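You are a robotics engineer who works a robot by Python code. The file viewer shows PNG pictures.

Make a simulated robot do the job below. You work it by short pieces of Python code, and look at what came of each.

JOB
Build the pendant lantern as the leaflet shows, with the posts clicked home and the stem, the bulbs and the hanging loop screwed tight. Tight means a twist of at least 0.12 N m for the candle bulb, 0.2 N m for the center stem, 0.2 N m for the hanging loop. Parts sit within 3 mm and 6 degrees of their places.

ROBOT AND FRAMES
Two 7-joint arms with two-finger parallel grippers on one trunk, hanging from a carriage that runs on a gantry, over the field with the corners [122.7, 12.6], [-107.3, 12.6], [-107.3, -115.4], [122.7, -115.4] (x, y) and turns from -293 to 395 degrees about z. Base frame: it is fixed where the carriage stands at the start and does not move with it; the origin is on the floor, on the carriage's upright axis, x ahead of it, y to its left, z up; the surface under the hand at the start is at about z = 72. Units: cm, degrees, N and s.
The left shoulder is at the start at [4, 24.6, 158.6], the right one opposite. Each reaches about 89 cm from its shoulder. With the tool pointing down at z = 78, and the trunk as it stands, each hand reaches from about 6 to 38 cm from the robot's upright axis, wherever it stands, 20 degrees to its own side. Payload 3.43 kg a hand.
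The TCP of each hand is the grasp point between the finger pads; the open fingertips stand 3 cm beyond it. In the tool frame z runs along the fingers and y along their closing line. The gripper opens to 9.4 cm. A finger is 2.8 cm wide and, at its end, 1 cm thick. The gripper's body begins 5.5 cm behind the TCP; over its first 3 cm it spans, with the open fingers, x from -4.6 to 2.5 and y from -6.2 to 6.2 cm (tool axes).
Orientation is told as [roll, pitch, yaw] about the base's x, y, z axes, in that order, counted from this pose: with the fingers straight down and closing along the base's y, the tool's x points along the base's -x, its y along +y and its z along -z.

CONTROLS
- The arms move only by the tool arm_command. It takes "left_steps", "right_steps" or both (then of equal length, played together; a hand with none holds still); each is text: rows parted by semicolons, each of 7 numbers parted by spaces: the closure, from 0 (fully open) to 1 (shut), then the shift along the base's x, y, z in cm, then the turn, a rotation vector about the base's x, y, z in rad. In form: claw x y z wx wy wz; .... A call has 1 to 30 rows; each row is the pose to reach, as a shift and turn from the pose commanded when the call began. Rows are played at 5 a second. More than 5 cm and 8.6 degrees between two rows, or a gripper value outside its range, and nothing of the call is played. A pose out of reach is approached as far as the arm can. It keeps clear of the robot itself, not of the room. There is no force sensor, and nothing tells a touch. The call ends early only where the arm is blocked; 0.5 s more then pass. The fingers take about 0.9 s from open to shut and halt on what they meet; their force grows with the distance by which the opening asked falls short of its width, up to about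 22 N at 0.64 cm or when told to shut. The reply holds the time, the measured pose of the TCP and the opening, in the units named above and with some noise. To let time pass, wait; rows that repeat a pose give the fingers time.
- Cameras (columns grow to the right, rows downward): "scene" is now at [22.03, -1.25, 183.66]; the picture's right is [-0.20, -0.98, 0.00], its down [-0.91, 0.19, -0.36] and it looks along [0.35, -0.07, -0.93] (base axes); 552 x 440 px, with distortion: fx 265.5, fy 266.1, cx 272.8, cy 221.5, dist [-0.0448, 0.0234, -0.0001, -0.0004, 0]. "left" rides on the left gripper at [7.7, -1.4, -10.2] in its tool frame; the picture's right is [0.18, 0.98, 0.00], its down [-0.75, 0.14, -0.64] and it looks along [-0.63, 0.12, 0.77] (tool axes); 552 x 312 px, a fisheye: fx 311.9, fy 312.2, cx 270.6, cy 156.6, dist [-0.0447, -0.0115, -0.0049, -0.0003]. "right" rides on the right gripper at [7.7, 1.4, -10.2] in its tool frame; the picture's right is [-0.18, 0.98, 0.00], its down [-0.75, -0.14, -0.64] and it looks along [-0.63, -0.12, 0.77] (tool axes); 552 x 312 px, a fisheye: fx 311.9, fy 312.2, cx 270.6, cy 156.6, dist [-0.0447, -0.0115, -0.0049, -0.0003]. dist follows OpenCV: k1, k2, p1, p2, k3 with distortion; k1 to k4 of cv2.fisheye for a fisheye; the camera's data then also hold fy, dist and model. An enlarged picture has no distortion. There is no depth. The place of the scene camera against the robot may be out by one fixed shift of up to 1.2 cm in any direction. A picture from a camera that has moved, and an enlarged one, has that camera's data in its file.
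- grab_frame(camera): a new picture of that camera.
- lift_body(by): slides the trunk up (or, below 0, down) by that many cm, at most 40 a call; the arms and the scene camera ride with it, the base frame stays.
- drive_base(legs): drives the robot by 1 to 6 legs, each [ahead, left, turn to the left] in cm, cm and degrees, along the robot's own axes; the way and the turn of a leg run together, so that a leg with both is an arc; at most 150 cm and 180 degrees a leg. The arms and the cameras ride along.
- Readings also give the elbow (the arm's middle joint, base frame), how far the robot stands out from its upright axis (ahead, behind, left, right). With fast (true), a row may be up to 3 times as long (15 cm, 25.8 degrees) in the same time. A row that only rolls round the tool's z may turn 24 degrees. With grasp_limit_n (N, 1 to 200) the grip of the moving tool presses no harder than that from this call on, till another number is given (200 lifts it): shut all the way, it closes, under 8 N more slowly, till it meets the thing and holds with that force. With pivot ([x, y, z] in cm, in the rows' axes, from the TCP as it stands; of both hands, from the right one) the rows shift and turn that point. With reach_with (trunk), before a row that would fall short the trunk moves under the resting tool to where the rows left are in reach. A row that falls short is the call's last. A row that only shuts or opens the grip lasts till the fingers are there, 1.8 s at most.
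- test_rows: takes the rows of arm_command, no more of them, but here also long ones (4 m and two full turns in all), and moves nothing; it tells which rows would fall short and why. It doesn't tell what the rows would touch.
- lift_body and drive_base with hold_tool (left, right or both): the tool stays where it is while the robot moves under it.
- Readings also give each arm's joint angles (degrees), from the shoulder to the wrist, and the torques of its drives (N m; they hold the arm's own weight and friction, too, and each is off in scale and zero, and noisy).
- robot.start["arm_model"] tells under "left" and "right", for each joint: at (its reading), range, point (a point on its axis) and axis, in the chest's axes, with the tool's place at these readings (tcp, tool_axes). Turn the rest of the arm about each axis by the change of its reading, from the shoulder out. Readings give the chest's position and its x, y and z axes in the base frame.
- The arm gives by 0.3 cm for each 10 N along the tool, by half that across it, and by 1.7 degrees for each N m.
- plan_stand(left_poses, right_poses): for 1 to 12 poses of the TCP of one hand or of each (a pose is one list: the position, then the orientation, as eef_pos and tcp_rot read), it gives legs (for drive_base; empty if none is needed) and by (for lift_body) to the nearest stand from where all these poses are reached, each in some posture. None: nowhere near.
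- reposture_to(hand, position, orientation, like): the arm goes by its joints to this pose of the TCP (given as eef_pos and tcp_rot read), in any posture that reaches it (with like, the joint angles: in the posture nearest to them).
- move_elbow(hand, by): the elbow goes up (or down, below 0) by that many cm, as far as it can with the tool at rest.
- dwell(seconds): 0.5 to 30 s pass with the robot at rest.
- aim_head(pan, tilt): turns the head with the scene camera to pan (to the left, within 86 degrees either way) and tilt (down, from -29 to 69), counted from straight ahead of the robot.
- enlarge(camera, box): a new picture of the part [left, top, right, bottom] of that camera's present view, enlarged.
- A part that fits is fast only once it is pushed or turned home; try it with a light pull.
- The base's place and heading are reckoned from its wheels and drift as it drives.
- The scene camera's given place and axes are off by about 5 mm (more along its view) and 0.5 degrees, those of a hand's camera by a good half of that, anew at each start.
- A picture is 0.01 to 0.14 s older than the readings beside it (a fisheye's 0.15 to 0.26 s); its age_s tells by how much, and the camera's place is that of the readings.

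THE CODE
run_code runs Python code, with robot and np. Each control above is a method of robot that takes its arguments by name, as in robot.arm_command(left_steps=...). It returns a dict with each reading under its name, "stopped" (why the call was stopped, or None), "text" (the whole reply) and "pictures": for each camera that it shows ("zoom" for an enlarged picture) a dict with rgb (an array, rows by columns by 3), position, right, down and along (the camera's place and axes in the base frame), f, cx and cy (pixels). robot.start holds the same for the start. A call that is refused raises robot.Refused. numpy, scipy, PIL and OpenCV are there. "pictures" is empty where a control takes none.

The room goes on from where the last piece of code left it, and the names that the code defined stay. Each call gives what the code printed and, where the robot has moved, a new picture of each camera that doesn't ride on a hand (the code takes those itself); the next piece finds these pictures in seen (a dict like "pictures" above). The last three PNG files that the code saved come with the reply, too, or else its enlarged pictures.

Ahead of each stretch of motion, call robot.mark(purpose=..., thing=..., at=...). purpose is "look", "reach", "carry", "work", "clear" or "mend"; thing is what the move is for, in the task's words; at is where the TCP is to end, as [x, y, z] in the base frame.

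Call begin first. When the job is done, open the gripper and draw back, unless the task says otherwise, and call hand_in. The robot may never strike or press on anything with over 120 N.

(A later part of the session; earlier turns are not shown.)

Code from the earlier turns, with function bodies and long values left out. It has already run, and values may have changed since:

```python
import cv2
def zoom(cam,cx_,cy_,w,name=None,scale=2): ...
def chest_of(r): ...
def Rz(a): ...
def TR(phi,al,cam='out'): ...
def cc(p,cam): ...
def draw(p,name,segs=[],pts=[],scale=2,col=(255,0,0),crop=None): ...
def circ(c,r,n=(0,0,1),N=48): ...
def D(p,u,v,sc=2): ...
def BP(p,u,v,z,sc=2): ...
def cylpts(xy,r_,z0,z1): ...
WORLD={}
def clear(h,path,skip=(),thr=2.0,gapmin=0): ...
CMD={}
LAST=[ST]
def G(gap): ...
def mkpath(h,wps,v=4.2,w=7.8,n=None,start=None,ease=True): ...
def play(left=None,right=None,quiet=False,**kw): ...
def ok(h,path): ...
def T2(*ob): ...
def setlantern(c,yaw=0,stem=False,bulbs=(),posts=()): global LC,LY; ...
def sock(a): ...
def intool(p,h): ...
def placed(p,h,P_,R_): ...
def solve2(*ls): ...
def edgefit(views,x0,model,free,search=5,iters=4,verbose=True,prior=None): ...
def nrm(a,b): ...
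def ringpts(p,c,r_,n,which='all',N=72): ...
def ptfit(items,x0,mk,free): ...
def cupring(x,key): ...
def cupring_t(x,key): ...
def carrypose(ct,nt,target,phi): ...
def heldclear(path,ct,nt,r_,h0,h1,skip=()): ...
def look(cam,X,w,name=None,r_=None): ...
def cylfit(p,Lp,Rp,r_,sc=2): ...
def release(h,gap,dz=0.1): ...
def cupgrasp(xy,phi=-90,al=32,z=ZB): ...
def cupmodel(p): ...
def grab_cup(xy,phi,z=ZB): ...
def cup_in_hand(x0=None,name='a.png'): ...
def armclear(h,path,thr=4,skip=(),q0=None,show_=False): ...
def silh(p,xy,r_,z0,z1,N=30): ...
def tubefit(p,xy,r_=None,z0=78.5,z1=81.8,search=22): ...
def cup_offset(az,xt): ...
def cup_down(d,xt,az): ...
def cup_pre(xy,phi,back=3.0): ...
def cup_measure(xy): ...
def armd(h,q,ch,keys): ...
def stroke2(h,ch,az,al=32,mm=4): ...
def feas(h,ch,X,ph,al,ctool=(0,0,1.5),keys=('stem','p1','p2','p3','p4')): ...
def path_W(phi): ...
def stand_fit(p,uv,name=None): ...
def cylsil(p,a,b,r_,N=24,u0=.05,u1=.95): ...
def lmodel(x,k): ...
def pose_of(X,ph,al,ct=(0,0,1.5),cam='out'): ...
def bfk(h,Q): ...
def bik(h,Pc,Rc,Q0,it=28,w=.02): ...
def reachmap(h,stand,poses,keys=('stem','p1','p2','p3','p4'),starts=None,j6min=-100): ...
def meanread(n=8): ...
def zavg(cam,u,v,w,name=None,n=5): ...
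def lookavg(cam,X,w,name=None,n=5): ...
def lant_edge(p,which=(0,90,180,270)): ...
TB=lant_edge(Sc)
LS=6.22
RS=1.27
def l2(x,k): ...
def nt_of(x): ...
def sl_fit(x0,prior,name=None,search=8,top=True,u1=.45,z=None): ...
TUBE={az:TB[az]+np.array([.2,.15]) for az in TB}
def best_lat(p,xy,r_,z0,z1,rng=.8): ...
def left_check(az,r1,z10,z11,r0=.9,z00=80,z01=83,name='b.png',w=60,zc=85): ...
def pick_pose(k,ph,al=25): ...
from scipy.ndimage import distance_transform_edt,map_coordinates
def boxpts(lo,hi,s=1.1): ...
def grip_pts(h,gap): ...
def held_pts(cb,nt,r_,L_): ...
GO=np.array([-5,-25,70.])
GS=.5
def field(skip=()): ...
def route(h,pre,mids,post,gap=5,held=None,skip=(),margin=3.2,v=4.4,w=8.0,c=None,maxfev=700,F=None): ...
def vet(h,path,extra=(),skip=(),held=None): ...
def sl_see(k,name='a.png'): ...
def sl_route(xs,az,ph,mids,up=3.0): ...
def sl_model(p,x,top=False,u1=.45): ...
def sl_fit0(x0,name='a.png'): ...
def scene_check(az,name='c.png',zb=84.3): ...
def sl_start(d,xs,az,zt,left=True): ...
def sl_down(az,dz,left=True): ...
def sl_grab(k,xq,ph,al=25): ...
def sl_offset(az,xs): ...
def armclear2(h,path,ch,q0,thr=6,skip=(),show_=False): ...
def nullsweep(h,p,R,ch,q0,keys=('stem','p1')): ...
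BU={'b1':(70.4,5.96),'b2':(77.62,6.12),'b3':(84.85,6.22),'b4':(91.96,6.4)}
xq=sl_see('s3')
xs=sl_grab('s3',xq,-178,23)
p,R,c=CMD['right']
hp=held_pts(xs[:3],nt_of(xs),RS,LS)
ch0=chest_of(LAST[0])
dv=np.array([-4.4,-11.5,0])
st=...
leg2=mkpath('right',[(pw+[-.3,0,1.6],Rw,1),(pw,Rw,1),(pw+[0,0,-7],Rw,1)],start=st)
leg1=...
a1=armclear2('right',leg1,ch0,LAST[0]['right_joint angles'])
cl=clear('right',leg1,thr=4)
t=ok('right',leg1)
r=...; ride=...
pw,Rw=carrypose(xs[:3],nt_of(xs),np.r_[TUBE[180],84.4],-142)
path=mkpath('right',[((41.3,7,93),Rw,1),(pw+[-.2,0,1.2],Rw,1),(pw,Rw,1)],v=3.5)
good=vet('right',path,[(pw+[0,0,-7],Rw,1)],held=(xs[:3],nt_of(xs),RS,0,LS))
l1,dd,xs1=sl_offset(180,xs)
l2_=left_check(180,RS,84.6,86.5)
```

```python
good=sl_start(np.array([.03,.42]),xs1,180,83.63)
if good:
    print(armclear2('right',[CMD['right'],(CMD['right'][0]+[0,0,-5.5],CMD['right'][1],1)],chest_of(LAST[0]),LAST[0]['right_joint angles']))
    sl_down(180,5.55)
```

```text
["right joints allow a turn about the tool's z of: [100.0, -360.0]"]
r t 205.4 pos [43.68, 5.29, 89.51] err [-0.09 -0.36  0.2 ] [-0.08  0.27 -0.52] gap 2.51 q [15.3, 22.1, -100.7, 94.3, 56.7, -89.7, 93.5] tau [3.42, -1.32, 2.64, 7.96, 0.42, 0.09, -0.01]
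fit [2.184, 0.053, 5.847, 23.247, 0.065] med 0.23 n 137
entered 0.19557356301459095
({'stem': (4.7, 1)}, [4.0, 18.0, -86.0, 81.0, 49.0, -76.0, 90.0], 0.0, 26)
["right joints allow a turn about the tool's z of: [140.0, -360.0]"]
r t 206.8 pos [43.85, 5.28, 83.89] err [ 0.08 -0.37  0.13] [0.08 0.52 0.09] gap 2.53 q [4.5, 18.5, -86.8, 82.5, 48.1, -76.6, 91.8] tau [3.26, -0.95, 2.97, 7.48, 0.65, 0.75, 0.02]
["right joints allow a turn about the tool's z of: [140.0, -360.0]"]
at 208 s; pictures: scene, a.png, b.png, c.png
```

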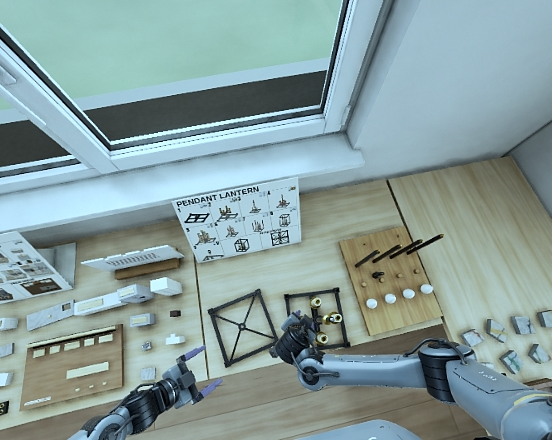

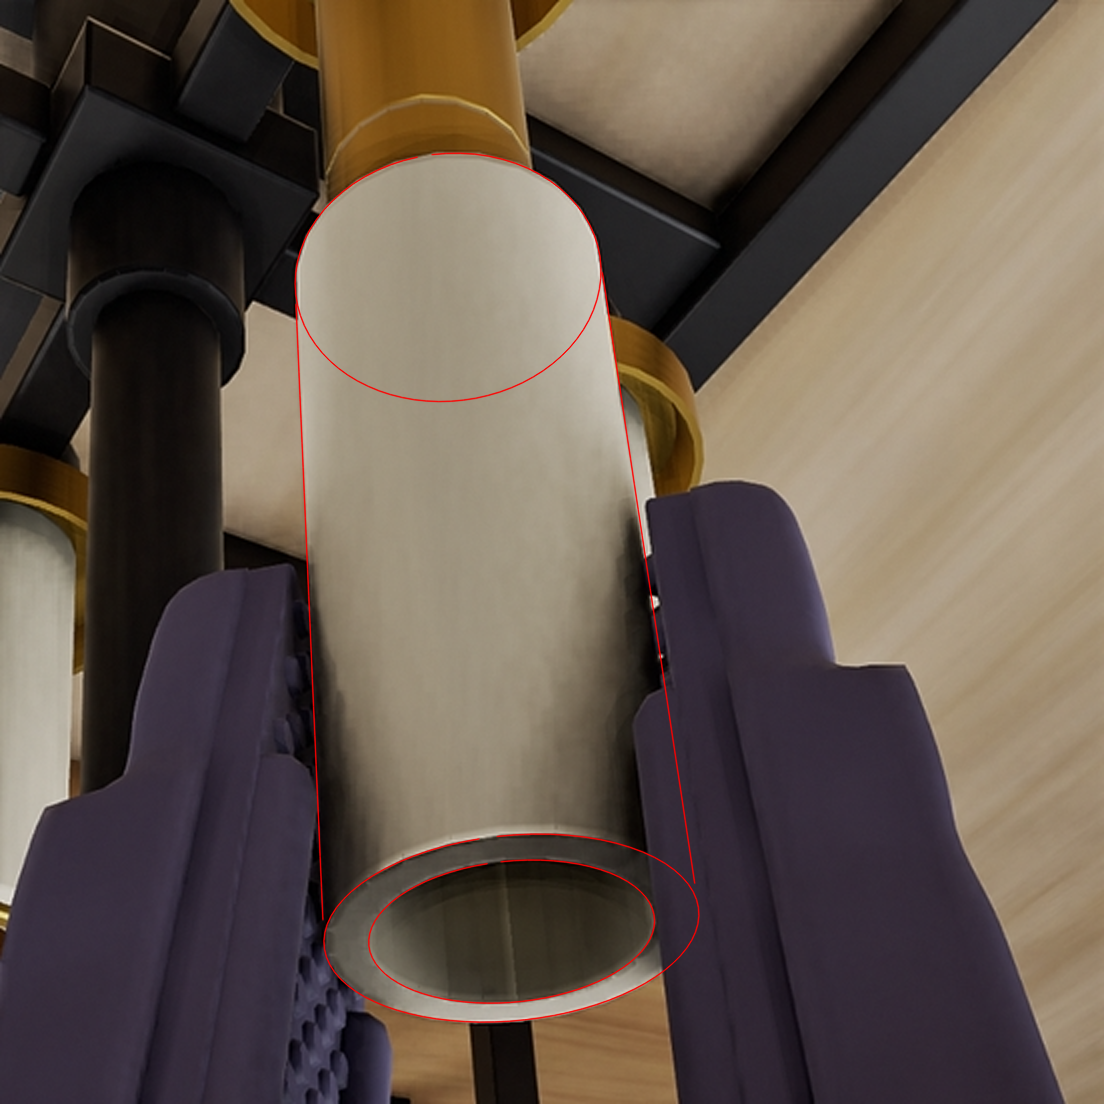

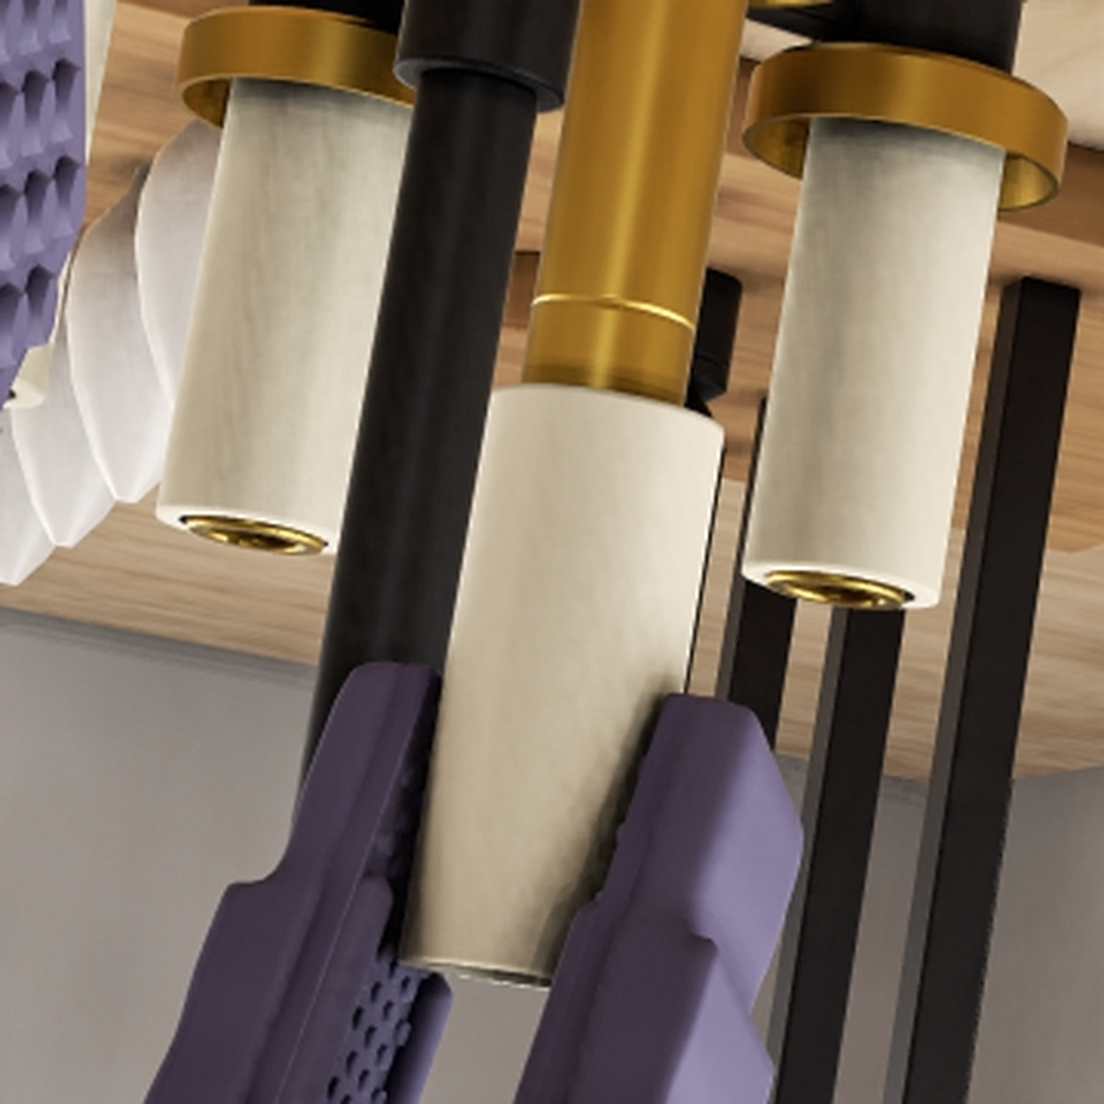

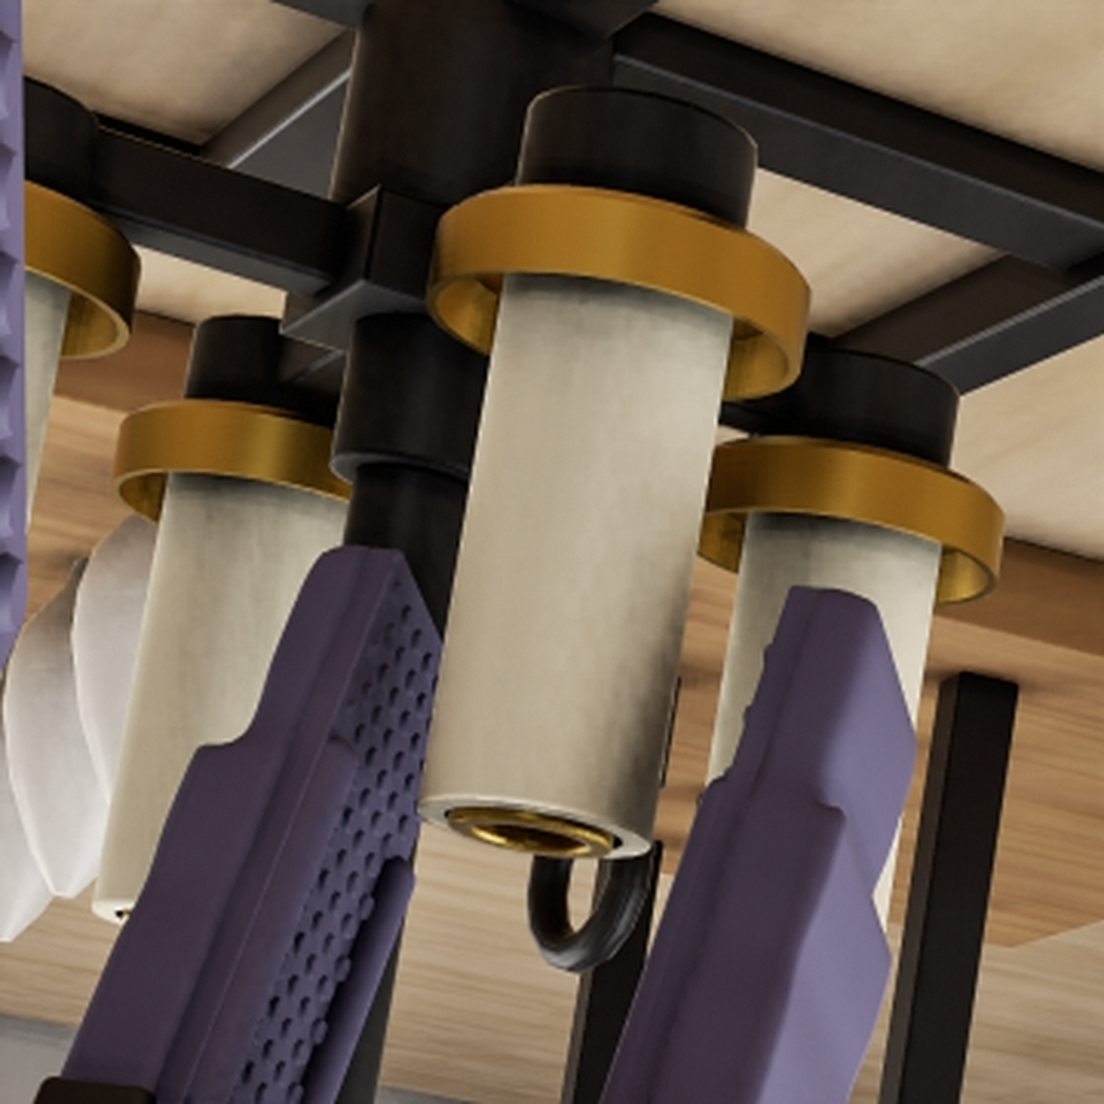

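```python
Sb=cc(lookavg('scene',np.array([81,9,76]),90,'a.png',3),'scene')
Sl=look('scene',np.array([30,40,83]),130,'b.png')
Lb=look('left',np.array([72,6,77]),60,'c.png')
```

```text
at 208 s; pictures: a.png, b.png, c.png
```

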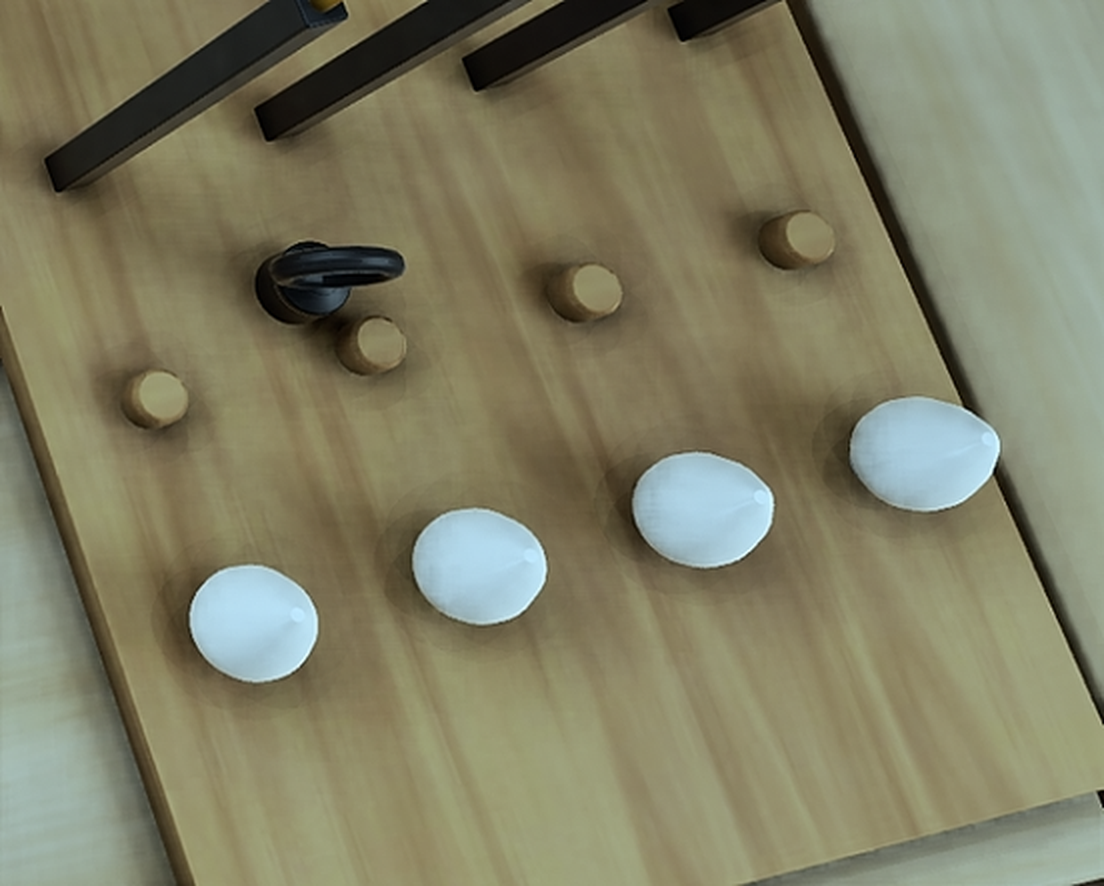

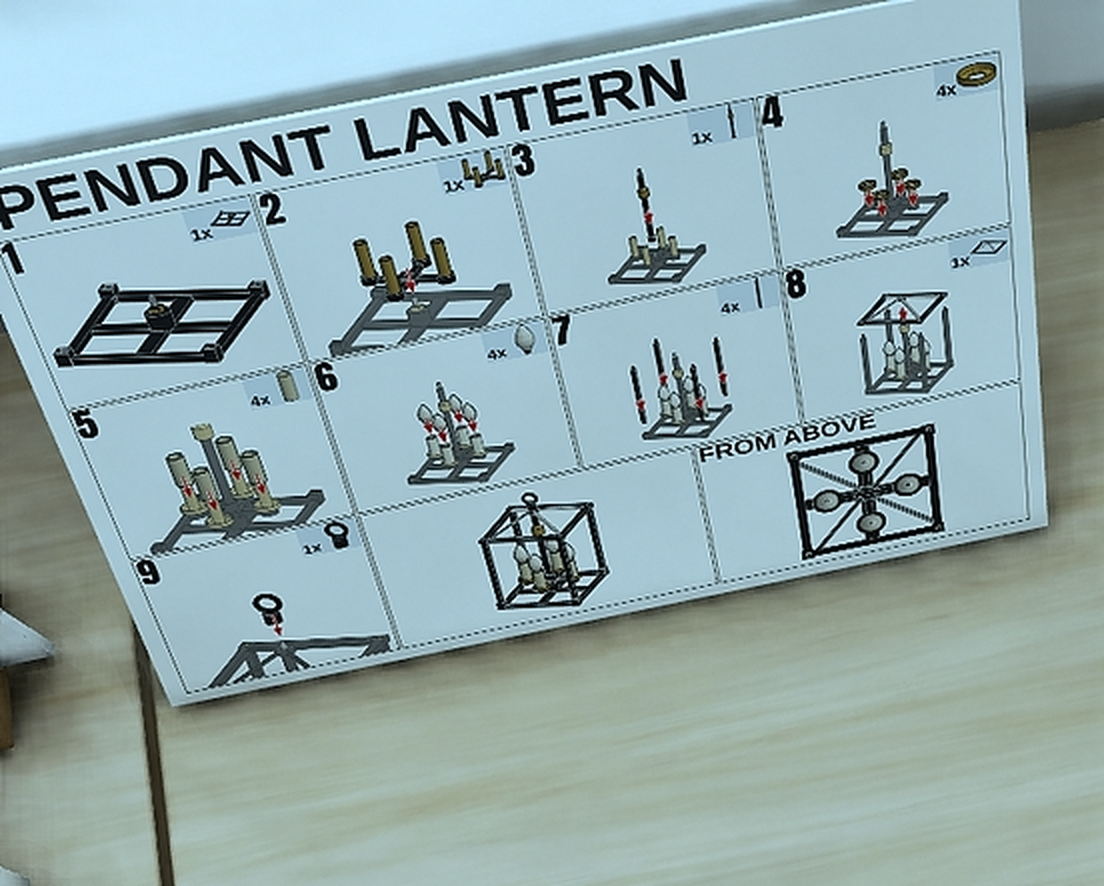

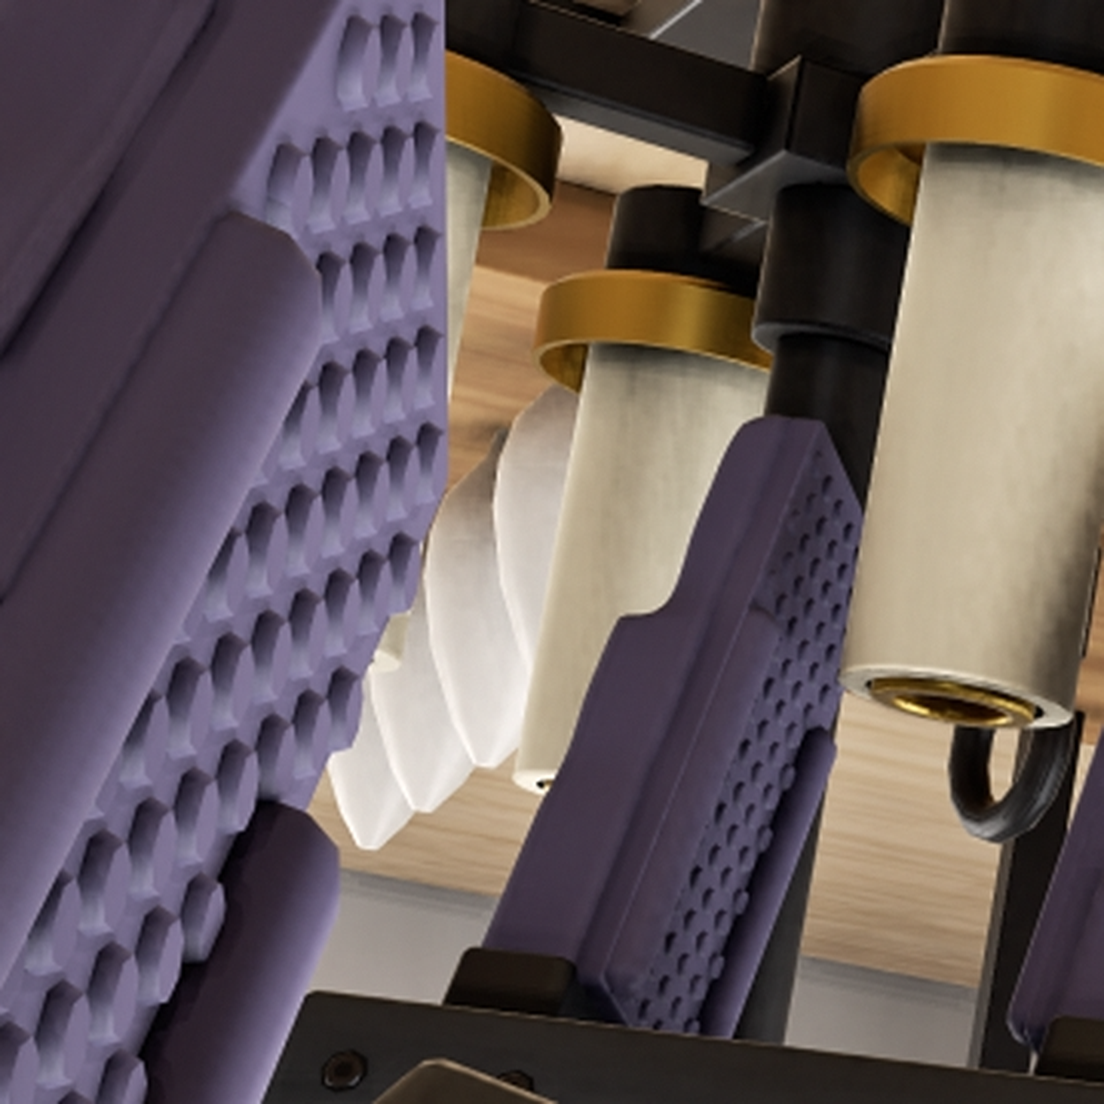

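```python
for k,uv in zip(BU,((297,614),(530,555),(761,496),(989,439))):
    print(k,BP(Sb,*uv,79.9).round(2),BU[k]);BU[k]=BP(Sb,*uv,79.9)[:2]
CTB=np.array([.25,0,1.75])
def bulbpts(xy,zw): return np.r_[cylpts(xy,1.7,zw-1,zw+1),cylpts(xy,1.2,zw-2,zw+2.4),cylpts(xy,.4,zw+2.5,zw+3.9)]
W0=dict(WORLD)
for az in(0,90,180,270): WORLD['bulb'+'ENWS'[az//90]]=bulbpts(sock(az),85.7)
for az in(0,90,180,270):
    n='ENWS'[az//90];o=[]
    for ps in(-90,-80,-70,-60,0,60,70,80,90):
        p_,R_=pose_of(np.r_[sock(az),85.7],az+LY+ps,32,CTB);c=clear('right',[(p_,R_,G(4.6))],skip=('bulb'+n,'t'+n,'sl'+n),thr=3);o.append((ps,{k:v[:2] for k,v in c.items()}))
    print(n,o)
WORLD.clear();WORLD.update(W0)
OFF=np.array([.1,.35,0])
p,R,c=CMD['right'];p1_,R1_=pose_of(np.r_[BU['b1']+OFF[:2],76.0],-45,32,CTB)
path=route('right',[(p-R[:,2]*2.5+[0,0,2.5],R,G(5.2))],[(44,-4,89,-115,25),(57,-4,88,-80,28)],[(p1_-R1_[:,2]*3.0+[0,0,1.5],R1_,G(5.2))])
good=vet('right',path,[(p1_,R1_,0)]);print(clear('right',[(p1_,R1_,G(5.2))],thr=3))
```

```text
b1 [70.43  5.89 79.9 ] (70.4, 5.96)
b2 [77.63  6.03 79.9 ] (77.62, 6.12)
b3 [84.87  6.19 79.9 ] (84.85, 6.22)
b4 [92.08  6.32 79.9 ] (91.96, 6.4)
E [(-90, {'stem': (0.64, 'body'), 'bulbN': (2.91, 't1'), 'bulbS': (1.33, 'body')}), (-80, {'stem': (1.12, 'f1'), 'bulbS': (2.02, 'f1')}), (-70, {'stem': (1.21, 'f1'), 'bulbS': (2.12, 'f1')}), (-60, {'stem': (1.22, 't1'), 'bulbS': (2.43, 'f1')}), (0, {'bulbN': (2.82, 't2'), 'bulbS': (2.91, 't1')}), (60, {'stem': (1.23, 't2'), 'bulbN': (2.35, 'f2')}), (70, {'stem': (1.17, 'f2'), 'bulbN': (2.06, 'f2')}), (80, {'stem': (1.14, 'f2'), 'bulbN': (2.03, 'c2')}), (90, {'stem': (0.58, 'body'), 'bulbN': (1.33, 'body'), 'bulbS': (2.82, 't2')})]
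N [(-90, {'stem': (0.64, 'body'), 'bulbE': (1.33, 'body'), 'bulbW': (2.91, 't1')}), (-80, {'stem': (1.12, 'f1'), 'bulbE': (2.02, 'f1')}), (-70, {'stem': (1.21, 'f1'), 'bulbE': (2.12, 'f1')}), (-60, {'stem': (1.22, 't1'), 'bulbE': (2.43, 'f1')}), (0, {'bulbE': (2.91, 't1'), 'bulbW': (2.82, 't2')}), (60, {'stem': (1.23, 't2'), 'bulbW': (2.35, 'f2')}), (70, {'stem': (1.17, 'f2'), 'bulbW': (2.06, 'f2')}), (80, {'stem': (1.14, 'f2'), 'bulbW': (2.03, 'c2')}), (90, {'stem': (0.58, 'body'), 'bulbE': (2.82, 't2'), 'bulbW': (1.33, 'body')})]
W [(-90, {'stem': (0.64, 'body'), 'bulbN': (1.33, 'body'), 'bulbS': (2.91, 't1')}), (-80, {'stem': (1.12, 'f1'), 'bulbN': (2.02, 'f1')}), (-70, {'stem': (1.21, 'f1'), 'bulbN': (2.12, 'f1')}), (-60, {'stem': (1.22, 't1'), 'bulbN': (2.43, 'f1')}), (0, {'bulbN': (2.91, 't1'), 'bulbS': (2.82, 't2')}), (60, {'stem': (1.23, 't2'), 'bulbS': (2.35, 'f2')}), (70, {'stem': (1.17, 'f2'), 'bulbS': (2.06, 'f2')}), (80, {'stem': (1.14, 'f2'), 'bulbS': (2.03, 'c2')}), (90, {'stem': (0.58, 'body'), 'bulbN': (2.82, 't2'), 'bulbS': (1.33, 'body')})]
S [(-90, {'stem': (0.64, 'body'), 'bulbE': (2.91, 't1'), 'bulbW': (1.33, 'body')}), (-80, {'stem': (1.12, 'f1'), 'bulbW': (2.02, 'f1')}), (-70, {'stem': (1.21, 'f1'), 'bulbW': (2.12, 'f1')}), (-60, {'stem': (1.22, 't1'), 'bulbW': (2.43, 'f1')}), (0, {'bulbE': (2.82, 't2'), 'bulbW': (2.91, 't1')}), (60, {'stem': (1.23, 't2'), 'bulbE': (2.35, 'f2')}), (70, {'stem': (1.17, 'f2'), 'bulbE': (2.06, 'f2')}), (80, {'stem': (1.14, 'f2'), 'bulbE': (2.03, 'c2')}), (90, {'stem': (0.58, 'body'), 'bulbE': (1.33, 'body'), 'bulbW': (2.82, 't2')})]
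mids [[47.7, -2.5, 90.1, -118.3, 24.9], [59.7, -3.0, 90.1, -95.5, 27.2]] short 0.0
15 rows {'tW': (0.83, 't2', 0), 'stem': (1.63, 't2', 0), 'slW': (0.46, 't2', 0), 'b1': (1.49, 't1', 14), 'b2': (1.49, 'f2', 14)} ({}, [32.0, 56.0, -130.0, 77.0, 32.0, 0.0, 61.0], 0.0) 
every row is in reach
{'b1': (0.59, 'f1', 0), 'g1': (2.25, 't2', 0), 'b2': (0.41, 'c2', 0), 'board': (0.45, 't2', 0), 'table': (1.98, '', 0)}
at 208 s; pictures: scene
```

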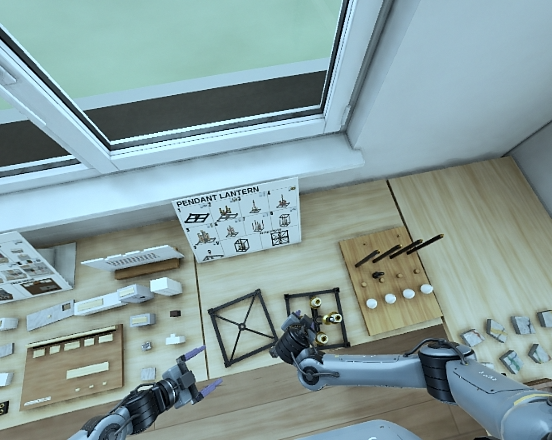

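```python
for k in BU: WORLD[k]=bulbpts(BU[k],76.0)
def stroke_path(xy,zw,ph0,ph1,c,ct=CTB,al=32,dz=0,step=8.3):
    n=int(np.ceil(abs(ph1-ph0)/step+.8));wt=np.ones(n);wt[0]=wt[-1]=.6;u=np.cumsum(wt)/wt.sum()
    return [pose_of(np.r_[xy,zw+dz*x],ph0+(ph1-ph0)*x,al,ct)+(c,) for x in u]
ch0=chest_of(LAST[0]);q0=LAST[0]['right_joint angles']
for php in(-60,-85):
    p1_,R1_=pose_of(np.r_[BU['b1']+OFF[:2],76.0],php,32,CTB);print(php,clear('right',[(p1_,R1_,G(5.0))],thr=3))
    pa=mkpath('right',[(p-R[:,2]*2.5+[0,0,2.5],R,G(5)),((47,-3.5,89),TR(-115,25),None),((59.7,-3,88),TR(-90,28),None),(p1_-R1_[:,2]*3.0+[0,0,1.5],R1_,None),(p1_,R1_,None)],v=4.4)
    a=armclear2('right',pa,ch0,q0,show_=php==-60);print(a)
    pe,Re=pose_of(np.r_[sock(0),87.5],73,32,CTB)
    pb=mkpath('right',[(p1_+[0,0,4],R1_,1),((64,5,89),TR(0,32),1),(pe,Re,1)],start=pa[-1]);a=armclear2('right',pb,ch0,a[1]);print(a)
    for i in range(3):
        a=armclear2('right',stroke_path(sock(0),85.7,73,-83,1),ch0,a[1]);print(a)
        a=armclear2('right',stroke_path(sock(0),85.7,-83,73,1),ch0,a[1]);print(a)
```

```text
-60 {'b1': (0.6, 'f1', 0), 'b2': (0.86, 'f2', 0), 'board': (0.45, 't1', 0), 'table': (1.98, '', 0)}
0 [  8.  19. -91.  86.  52. -82.  91.] 0.0 [ 67.  -7. 119.]
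1 [  15.   21. -103.   92.   57.  -88.   92.] 0.0 [ 68.  -4. 119.]
2 [  19.   22. -114.   96.   59.  -87.   93.] 0.0 [ 69.  -2. 120.]
3 [  25.   22. -128.   98.   61.  -87.   96.] 0.0 [ 69.   1. 121.]
4 [  30.   21. -139.  100.   63.  -86.   98.] 0.0 [ 69.   3. 122.]
5 [  32.   23. -146.  101.   68.  -81.   91.] 0.0 [ 70.   4. 123.]
6 [  25.   35. -137.  102.   71.  -66.   73.] 0.0 [ 76.  -1. 124.]
7 [  22.   45. -132.  103.   63.  -54.   70.] 0.0 [ 81.  -4. 127.]
8 [  23.   51. -132.  102.   56.  -44.   69.] 0.0 [ 83.  -4. 129.]
9 [  26.   56. -132.   99.   49.  -34.   70.] 0.0 [ 85.  -4. 132.]
10 [  28.   58. -132.   92.   43.  -24.   71.] 0.0 [ 86.  -4. 133.]
11 [  30.   57. -131.   84.   39.  -14.   72.] 0.0 [ 86.  -3. 132.]
12 [  28.   52. -130.   73.   37.  -10.   74.] 0.0 [ 84.  -3. 130.]
13 [  25.   48. -128.   67.   36.   -8.   76.] 0.0 [ 82.  -3. 128.]
({'stem': (5.2, 0)}, [25.0, 48.0, -128.0, 67.0, 36.0, -8.0, 76.0], 0.0, 1)
({}, [62.0, 33.0, -132.0, 90.0, -42.0, 7.0, -18.0], 0.0, 15)
({}, [-0.0, 49.0, -91.0, 101.0, 44.0, -39.0, 51.0], 0.0, 16)
({}, [47.0, 37.0, -109.0, 83.0, -56.0, -0.0, -30.0], 0.0, 28)
({}, [-14.0, 47.0, -72.0, 102.0, 39.0, -35.0, 42.0], 0.0, 29)
({}, [38.0, 39.0, -93.0, 81.0, -65.0, -7.0, -36.0], 0.0, 19)
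({}, [-25.0, 43.0, -57.0, 103.0, 33.0, -32.0, 35.0], 0.0, 21)
({}, [32.0, 38.0, -84.0, 80.0, -70.0, -12.0, -39.0], 0.0, 14)
-85 {'b1': (0.68, 'f1', 0), 'b2': (1.27, 'f2', 0), 'board': (0.47, 't1', 0), 'table': (1.98, '', 0)}
({'stem': (5.2, 0)}, [22.0, 46.0, -124.0, 71.0, 38.0, -26.0, 92.0], 0.0, 2)
({}, [62.0, 33.0, -132.0, 90.0, -42.0, 7.0, -18.0], 0.0, 15)
({}, [-0.0, 49.0, -91.0, 101.0, 44.0, -39.0, 51.0], 0.0, 16)
({}, [47.0, 37.0, -109.0, 83.0, -56.0, -0.0, -30.0], 0.0, 28)
({}, [-14.0, 47.0, -72.0, 102.0, 39.0, -35.0, 42.0], 0.0, 29)
({}, [38.0, 39.0, -93.0, 81.0, -65.0, -7.0, -36.0], 0.0, 19)
({}, [-25.0, 43.0, -57.0, 103.0, 33.0, -32.0, 35.0], 0.0, 21)
({}, [32.0, 38.0, -84.0, 80.0, -70.0, -12.0, -39.0], 0.0, 14)
at 208 s; pictures: none, as the robot has not moved
```

```python
p,R,c=CMD['right'];p1_,R1_=pose_of(np.r_[BU['b1']+OFF[:2],76.0],-70,32,CTB)
path=route('right',[(p-R[:,2]*2.5+[0,0,2.5],R,G(4.6))],[(45,-4,89,-110,25),(58,-3,88,-85,28)],[(p1_-R1_[:,2]*2.5+[0,0,2.5],R1_,G(5.2))])
good=vet('right',path,[(p1_,R1_,0)]);assert good
robot.mark(purpose='reach',thing='candle bulb',at=list(p1_))
play(right=path)
Bz=placed(zoom('right',280,85,170,'a.png'),'right',*CMD['right'][:2])
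Sc=cc(lookavg('scene',np.r_[LC,76],90,'b.png',3),'scene')
```

```text
mids [[49.0, -3.2, 89.9, -118.6, 27.4], [59.3, -1.8, 90.3, -99.9, 29.2]] short 0.0
12 rows {'tW': (0.71, 't2', 0), 'stem': (1.69, 't2', 0), 'slW': (0.35, 't2', 0), 'b1': (1.59, 't1', 11), 'b2': (2.04, 't2', 11)} ({}, [75.0, -13.0, -147.0, 127.0, -30.0, -101.0, 172.0], 63.73) 
right hand would fall short: row 7, 8, 9, 10, 11, 12, 13 (row 7: joint 3, 7 at its end (1 is at the shoulder); short by 4.1 cm and 7.0 degrees; another posture of the arm reaches the last pose; with reach_with the robot looks for a place from which the rows are in reach)
Traceback (most recent call last):
  File "code146", line 3, in <module>
    good=vet('right',path,[(p1_,R1_,0)]);assert good
                                                ^^^^
AssertionError
at 208 s; pictures: scene
```

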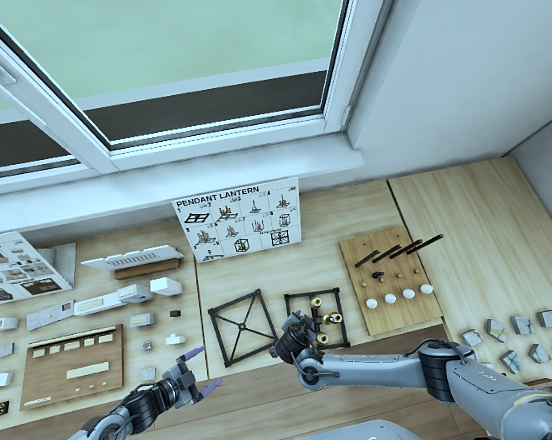

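```python
res=[];F=field()
def pathd(F,path,pts):
    Ps=np.array([q[0] for q in path]);Rs=np.array([q[1] for q in path]);X=(Ps[:,None]+np.einsum('nij,kj->nki',Rs,pts)-GO)/GS
    return map_coordinates(F,X.reshape(-1,3).T,order=1,mode='nearest').reshape(len(Ps),-1).min(1)
gp=grip_pts('right',5)
for y in(-3,-7,-12):
  for z in(85,90):
    for ph1,ph2 in((-115,-90),(-90,-70),(-75,-55)):
      for al in(15,28,42):
        pa=mkpath('right',[(p-R[:,2]*2.5+[0,0,2.5],R,G(5)),((44,y,max(z,88)),TR(ph1,al),None),((58,y,z),TR(ph2,al),None),(p1_-R1_[:,2]*2.5+[0,0,2.5],R1_,None)],v=4.4)
        a=armclear2('right',pa,ch0,q0);d=pathd(F,pa[3:-2],gp).min()
        res.append((a[3],y,z,ph1,ph2,al,len(pa),round(float(d),1),a[1],a[2]))
for x in sorted(res,reverse=True)[:16]:print(x)
```

```text
(28, -3, 85, -75, -55, 15, 18, 0.9, [15.0, 59.0, -109.0, 83.0, 33.0, -14.0, 68.0], 0.0)
(28, -3, 85, -90, -70, 15, 16, 0.4, [14.0, 59.0, -107.0, 83.0, 33.0, -13.0, 67.0], 0.0)
(28, -3, 85, -115, -90, 15, 13, 0.7, [10.0, 60.0, -100.0, 84.0, 31.0, -12.0, 65.0], 0.0)
(27, -3, 90, -75, -55, 15, 19, 2.0, [18.0, 58.0, -113.0, 83.0, 35.0, -14.0, 70.0], 0.0)
(27, -3, 90, -90, -70, 15, 17, 2.2, [17.0, 59.0, -111.0, 83.0, 34.0, -14.0, 69.0], 0.0)
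(27, -3, 90, -115, -90, 15, 14, 3.2, [14.0, 59.0, -106.0, 83.0, 33.0, -13.0, 67.0], 0.0)
(27, -7, 85, -115, -90, 15, 14, 2.1, [21.0, 58.0, -117.0, 83.0, 36.0, -15.0, 71.0], 0.0)
(19, -7, 85, -90, -70, 15, 17, 2.5, [25.0, 57.0, -124.0, 83.0, 38.0, -17.0, 74.0], 0.0)
(15, -7, 90, -90, -70, 15, 17, 2.8, [25.0, 56.0, -125.0, 83.0, 38.0, -17.0, 74.0], 0.0)
(15, -7, 90, -115, -90, 15, 14, 4.3, [27.0, 56.0, -128.0, 82.0, 39.0, -18.0, 76.0], 0.0)
(15, -7, 85, -75, -55, 15, 19, 2.2, [25.0, 57.0, -124.0, 83.0, 38.0, -17.0, 74.0], 0.0)
(14, -7, 90, -75, -55, 15, 19, 2.4, [24.0, 57.0, -122.0, 83.0, 38.0, -16.0, 73.0], 0.0)
(14, -12, 85, -115, -90, 15, 16, 3.3, [27.0, 56.0, -128.0, 82.0, 39.0, -18.0, 76.0], 0.0)
(12, -12, 85, -90, -70, 15, 18, 2.7, [25.0, 57.0, -124.0, 83.0, 38.0, -17.0, 74.0], 0.0)
(11, -12, 85, -75, -55, 15, 20, 2.6, [23.0, 57.0, -121.0, 83.0, 37.0, -16.0, 73.0], 0.0)
(9, -3, 85, -75, -55, 28, 18, 0.6, [25.0, 57.0, -124.0, 83.0, 38.0, -17.0, 74.0], 0.0)
at 208 s; pictures: none, as the robot has not moved
```

```python
path=mkpath('right',[(p-R[:,2]*2.5+[0,0,2.5],R,G(4.6)),((44,-3.3,90),TR(-115,15),G(5)),((58,-3.3,89.5),TR(-90,15),None),(p1_-R1_[:,2]*2.5+[0,0,2.5],R1_,G(5.2))],v=4.2)
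good=vet('right',path,[(p1_,R1_,0)]);assert good
robot.mark(purpose='reach',thing='candle bulb',at=list(p1_))
play(right=path)
Bz=placed(zoom('right',280,85,170,'a.png'),'right',*CMD['right'][:2])
Sc=cc(lookavg('scene',np.r_[LC,76],90,'b.png',3),'scene')
```

```text
14 rows {'tW': (0.77, 't2', 0), 'stem': (1.59, 't2', 0), 'slW': (0.41, 't2', 0), 'b1': (1.53, 't2', 12), 'b2': (2.04, 't2', 13)} ({}, [14.0, 59.0, -107.0, 83.0, 33.0, -14.0, 68.0], 0.0) 
every row is in reach
["right joints allow a turn about the tool's z of: [110.0, -250.0]"]
r t 211.1 pos [71.18, 4.25, 82.4] err [-0.04 -0.07  0.16] [-0.29  0.53 -0.23] gap 5.18 q [17.0, 59.3, -111.2, 84.2, 33.8, -14.2, 69.3] tau [1.12, 8.17, 1.45, 3.73, 0.94, 0.05, -0.05]
at 211 s; pictures: scene, a.png, b.png
```

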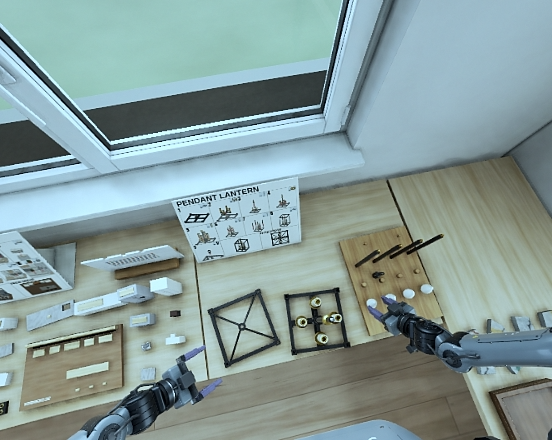

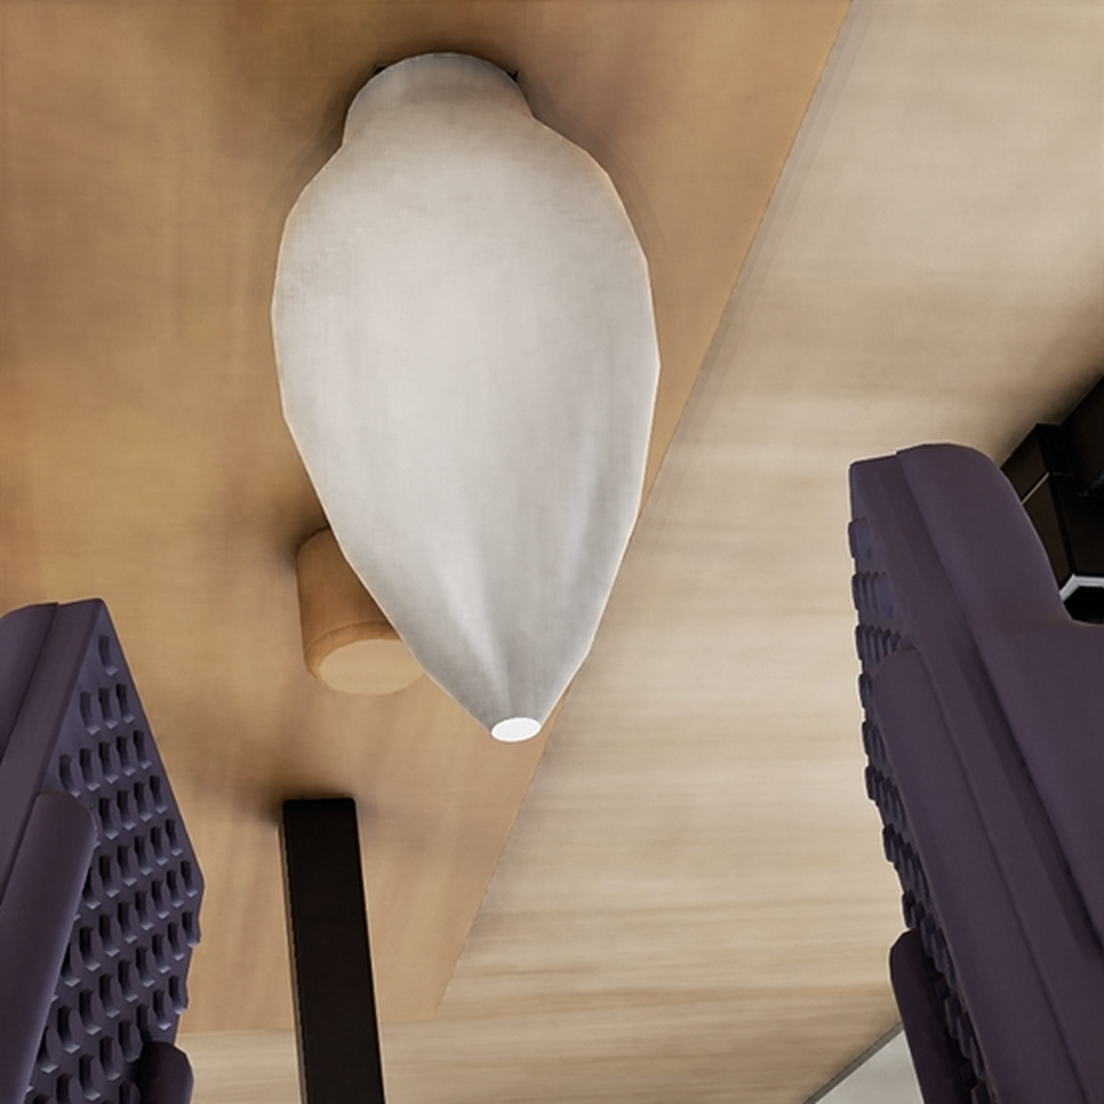

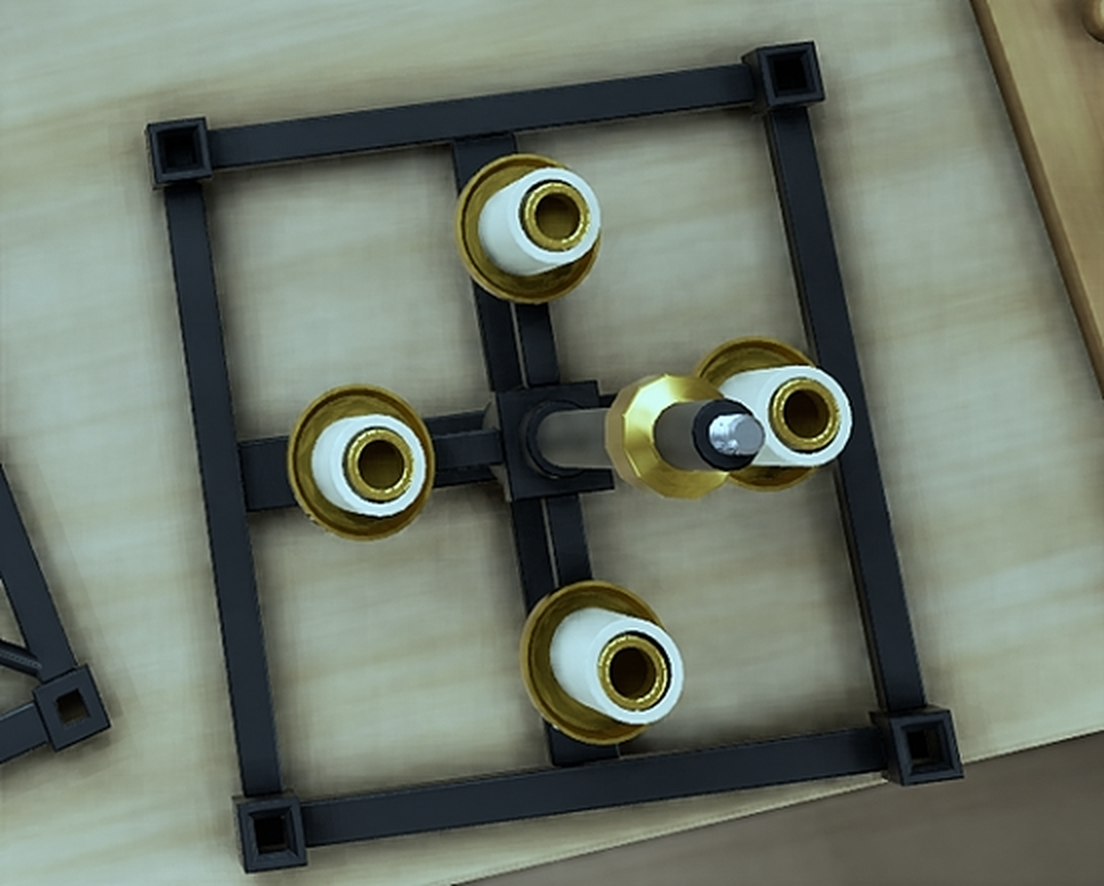

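```python
TB=lant_edge(Sc);print(TB,np.mean(list(TB.values()),0))
print(T2((Bz,516,729),(Sb,297,614)))
im=Bz['rgb'].astype(int);m=((im[...,0]-im[...,2])<22)&(im.sum(2)>250);m[380:]=0;m[:,:125]=0;m[:,335:]=0
n_,lab=cv2.connectedComponents(cv2.morphologyEx(m.astype(np.uint8),cv2.MORPH_OPEN,np.ones((3,3))));m=lab==lab[170,230]
tipd=D(Bz,516,729);o=Bz['position']
def prof_from(xy,pts):
    out=[]
    for uv in pts:
        d=D(Bz,*uv);d2=d[:2]/np.hypot(*d[:2]);v=np.array(xy)-o[:2];t=v@d2;out.append((round(o[2]+t*d[2]/np.hypot(*d[:2]),2),round(d2[0]*v[1]-d2[1]*v[0],2)))
    return out
xy=BP(Bz,516,729,79.75)[:2];print(xy)
print(prof_from(xy,[(348,108),(342,148),(288,215),(271,315),(283,415),(345,555),(415,665),(492,733)]))
print(prof_from(xy,[(520,90),(533,118),(608,175),(647,262),(660,360),(640,520),(590,650),(541,725)]))
print(BP(Bz,437,52,73.7),BP(Bz,319,799,73.7))
```

```text
{0: array([55.48,  4.02]), 90: array([50.25, 10.44]), 180: array([43.86,  5.2 ]), 270: array([49.13, -1.2 ])} [49.68  4.62]
(array([70.45,  5.91, 79.97]), array([0.06, 0.06]))
[70.38  6.39]
[(np.float64(73.21), np.float64(0.86)), (np.float64(73.67), np.float64(0.96)), (np.float64(74.44), np.float64(1.5)), (np.float64(75.54), np.float64(1.73)), (np.float64(76.59), np.float64(1.69)), (np.float64(77.99), np.float64(1.27)), (np.float64(79.07), np.float64(0.77)), (np.float64(79.76), np.float64(0.2))]
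[(np.float64(73.26), np.float64(-0.74)), (np.float64(73.61), np.float64(-0.83)), (np.float64(74.46), np.float64(-1.42)), (np.float64(75.49), np.float64(-1.64)), (np.float64(76.52), np.float64(-1.62)), (np.float64(78.02), np.float64(-1.25)), (np.float64(79.13), np.float64(-0.69)), (np.float64(79.74), np.float64(-0.21))]
[70.63  5.39 73.7 ] [70.1  20.29 73.7 ]
at 211 s; pictures: none, as the robot has not moved
```

```python
def rev_sil(p,c,n,pr,N=10,segs=None):
    v=p['position']-c;dh=v@n;e1=v-dh*n;rho=np.linalg.norm(e1);e1/=rho;e2=np.cross(n,e1);out=[]
    for i in (segs or range(len(pr)-1)):
        (h0,r0),(h1,r1)=pr[i],pr[i+1];cs=np.clip((r0+(r1-r0)/(h1-h0)*(dh-h0))/rho,-.999,.999);u=np.linspace(.1,.9,N)[:,None]
        for sg in(1,-1):
            e=cs*e1+sg*np.sqrt(1-cs*cs)*e2;out.append((c+n*(h0+(h1-h0)*u)+e*(r0+(r1-r0)*u),np.ones(N,bool)))
    return out
# heights from the middle of the belly
PB=np.array([(-2.35,.8),(-2.0,.92),(-1.4,1.46),(-.5,1.68),(.5,1.66),(1.8,1.27),(2.9,.73),(3.7,.2)]);UP=np.array([0,0,1.])
def bm(p,c,n,pr): return rev_sil(p,c,n,pr,segs=range(2,7))+[ringpts(p,c+n*pr[7][0],pr[7][1],n,'all',24),ringpts(p,c+n*pr[0][0],pr[0][1],n,'near',36)]
def pmodel(x,k):
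    pr=PB.copy();pr[[0,2,3,4,5,6,7],1]=x[3:10];pr[[0,7],0]=x[10:12];return bm(Bz,np.array(x[:3]),UP,pr)
x0=np.r_[70.42,6.39,76.05,PB[[0,2,3,4,5,6,7],1],PB[[0,7],0]]
x=edgefit([Bz],x0,pmodel,list(range(12)),search=5,iters=6,prior=[.1,.02,.03]+[.1]*7+[.1,.1])
PB[[0,2,3,4,5,6,7],1]=x[3:10];PB[[0,7],0]=x[10:12]
draw(Bz,'a.png',[s[0] for s in pmodel(x,0)]+[circ(x[:3]+UP*h,r_) for h,r_ in PB[1:5]])
xb=x[:3]
```

```text
fit [70.412, 6.387, 76.045, 0.903, 1.476, 1.685, 1.643, 1.267, 0.77, 0.205, -2.446, 3.715] med 0.51 n 150
at 211 s; pictures: a.png
```

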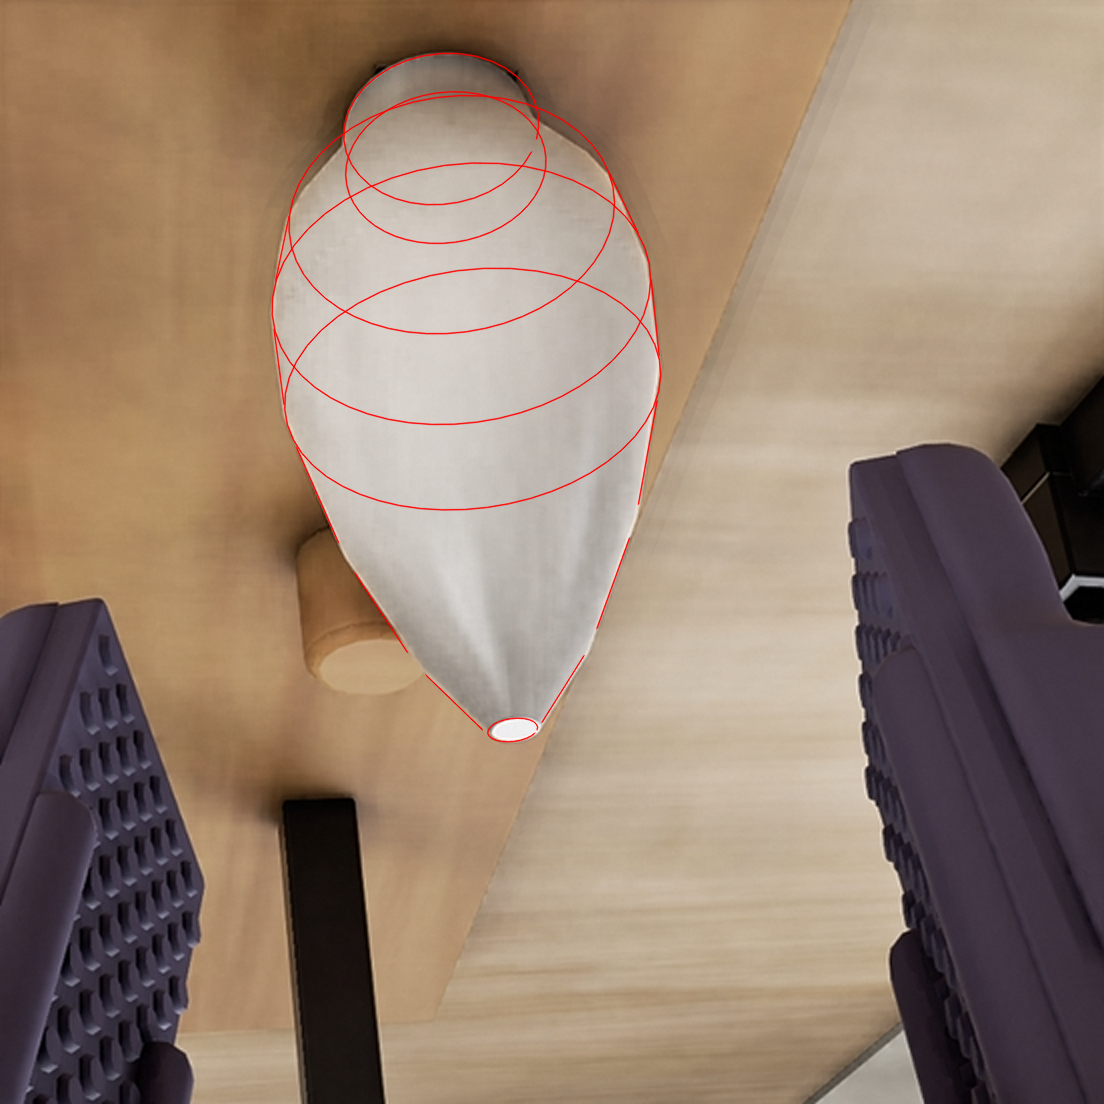

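```python
CTB=np.array([.12,0,1.55])
pg,Rg=pose_of(np.array([70.42,6.33,76.02]),-70,32,CTB)
play(right=mkpath('right',[(pg-Rg[:,2]*1.2+[0,0,.8],Rg,G(4.9)),(pg,Rg,G(4.3))],v=2.4),quiet=True);play(right=[(pg,Rg,1)],grasp_limit_n=10)
def b_fit(x0,prior,name='a.png',search=6,z=None,extra=None):
    Rt=intool(z or zoom('right',280,100,170),'right')
    def model(x,k):
        n=nt_of(x);c=np.array(x[:3]);out=[]
        for pts,m in bm(Rt,c,n,PB):
            out.append((pts,m&(pts[:,1]<.9)|m&(pts[:,2]>3.2)))
        return out+(extra(Rt,c,n) if extra else [])
    x=edgefit([Rt],x0,model,[0,1,2,3,4],search=search,iters=6,prior=prior)
    if name: draw(Rt,name,[s[0] for s in model(x,0)])
    return x
xb=b_fit(np.r_[CTB+[0,.05,0],32,0],[.2,.1,.2,1,1])
```

```text
["right joints allow a turn about the tool's z of: [220.0, -260.0]"]
["right joints allow a turn about the tool's z of: [220.0, -260.0]"]
r t 213.5 pos [70.56, 5.37, 77.59] err [-0.11 -0.28  0.19] [-0.27  0.17 -0.24] gap 3.12 q [14.6, 50.7, -108.6, 70.9, 32.0, -11.2, 72.9] tau [1.9, 8.13, 1.5, 2.48, 0.86, 0.16, -0.07]
fit [0.046, 0.022, 1.566, 30.889, 0.774] med 0.26 n 62
at 214 s; pictures: scene, a.png
```

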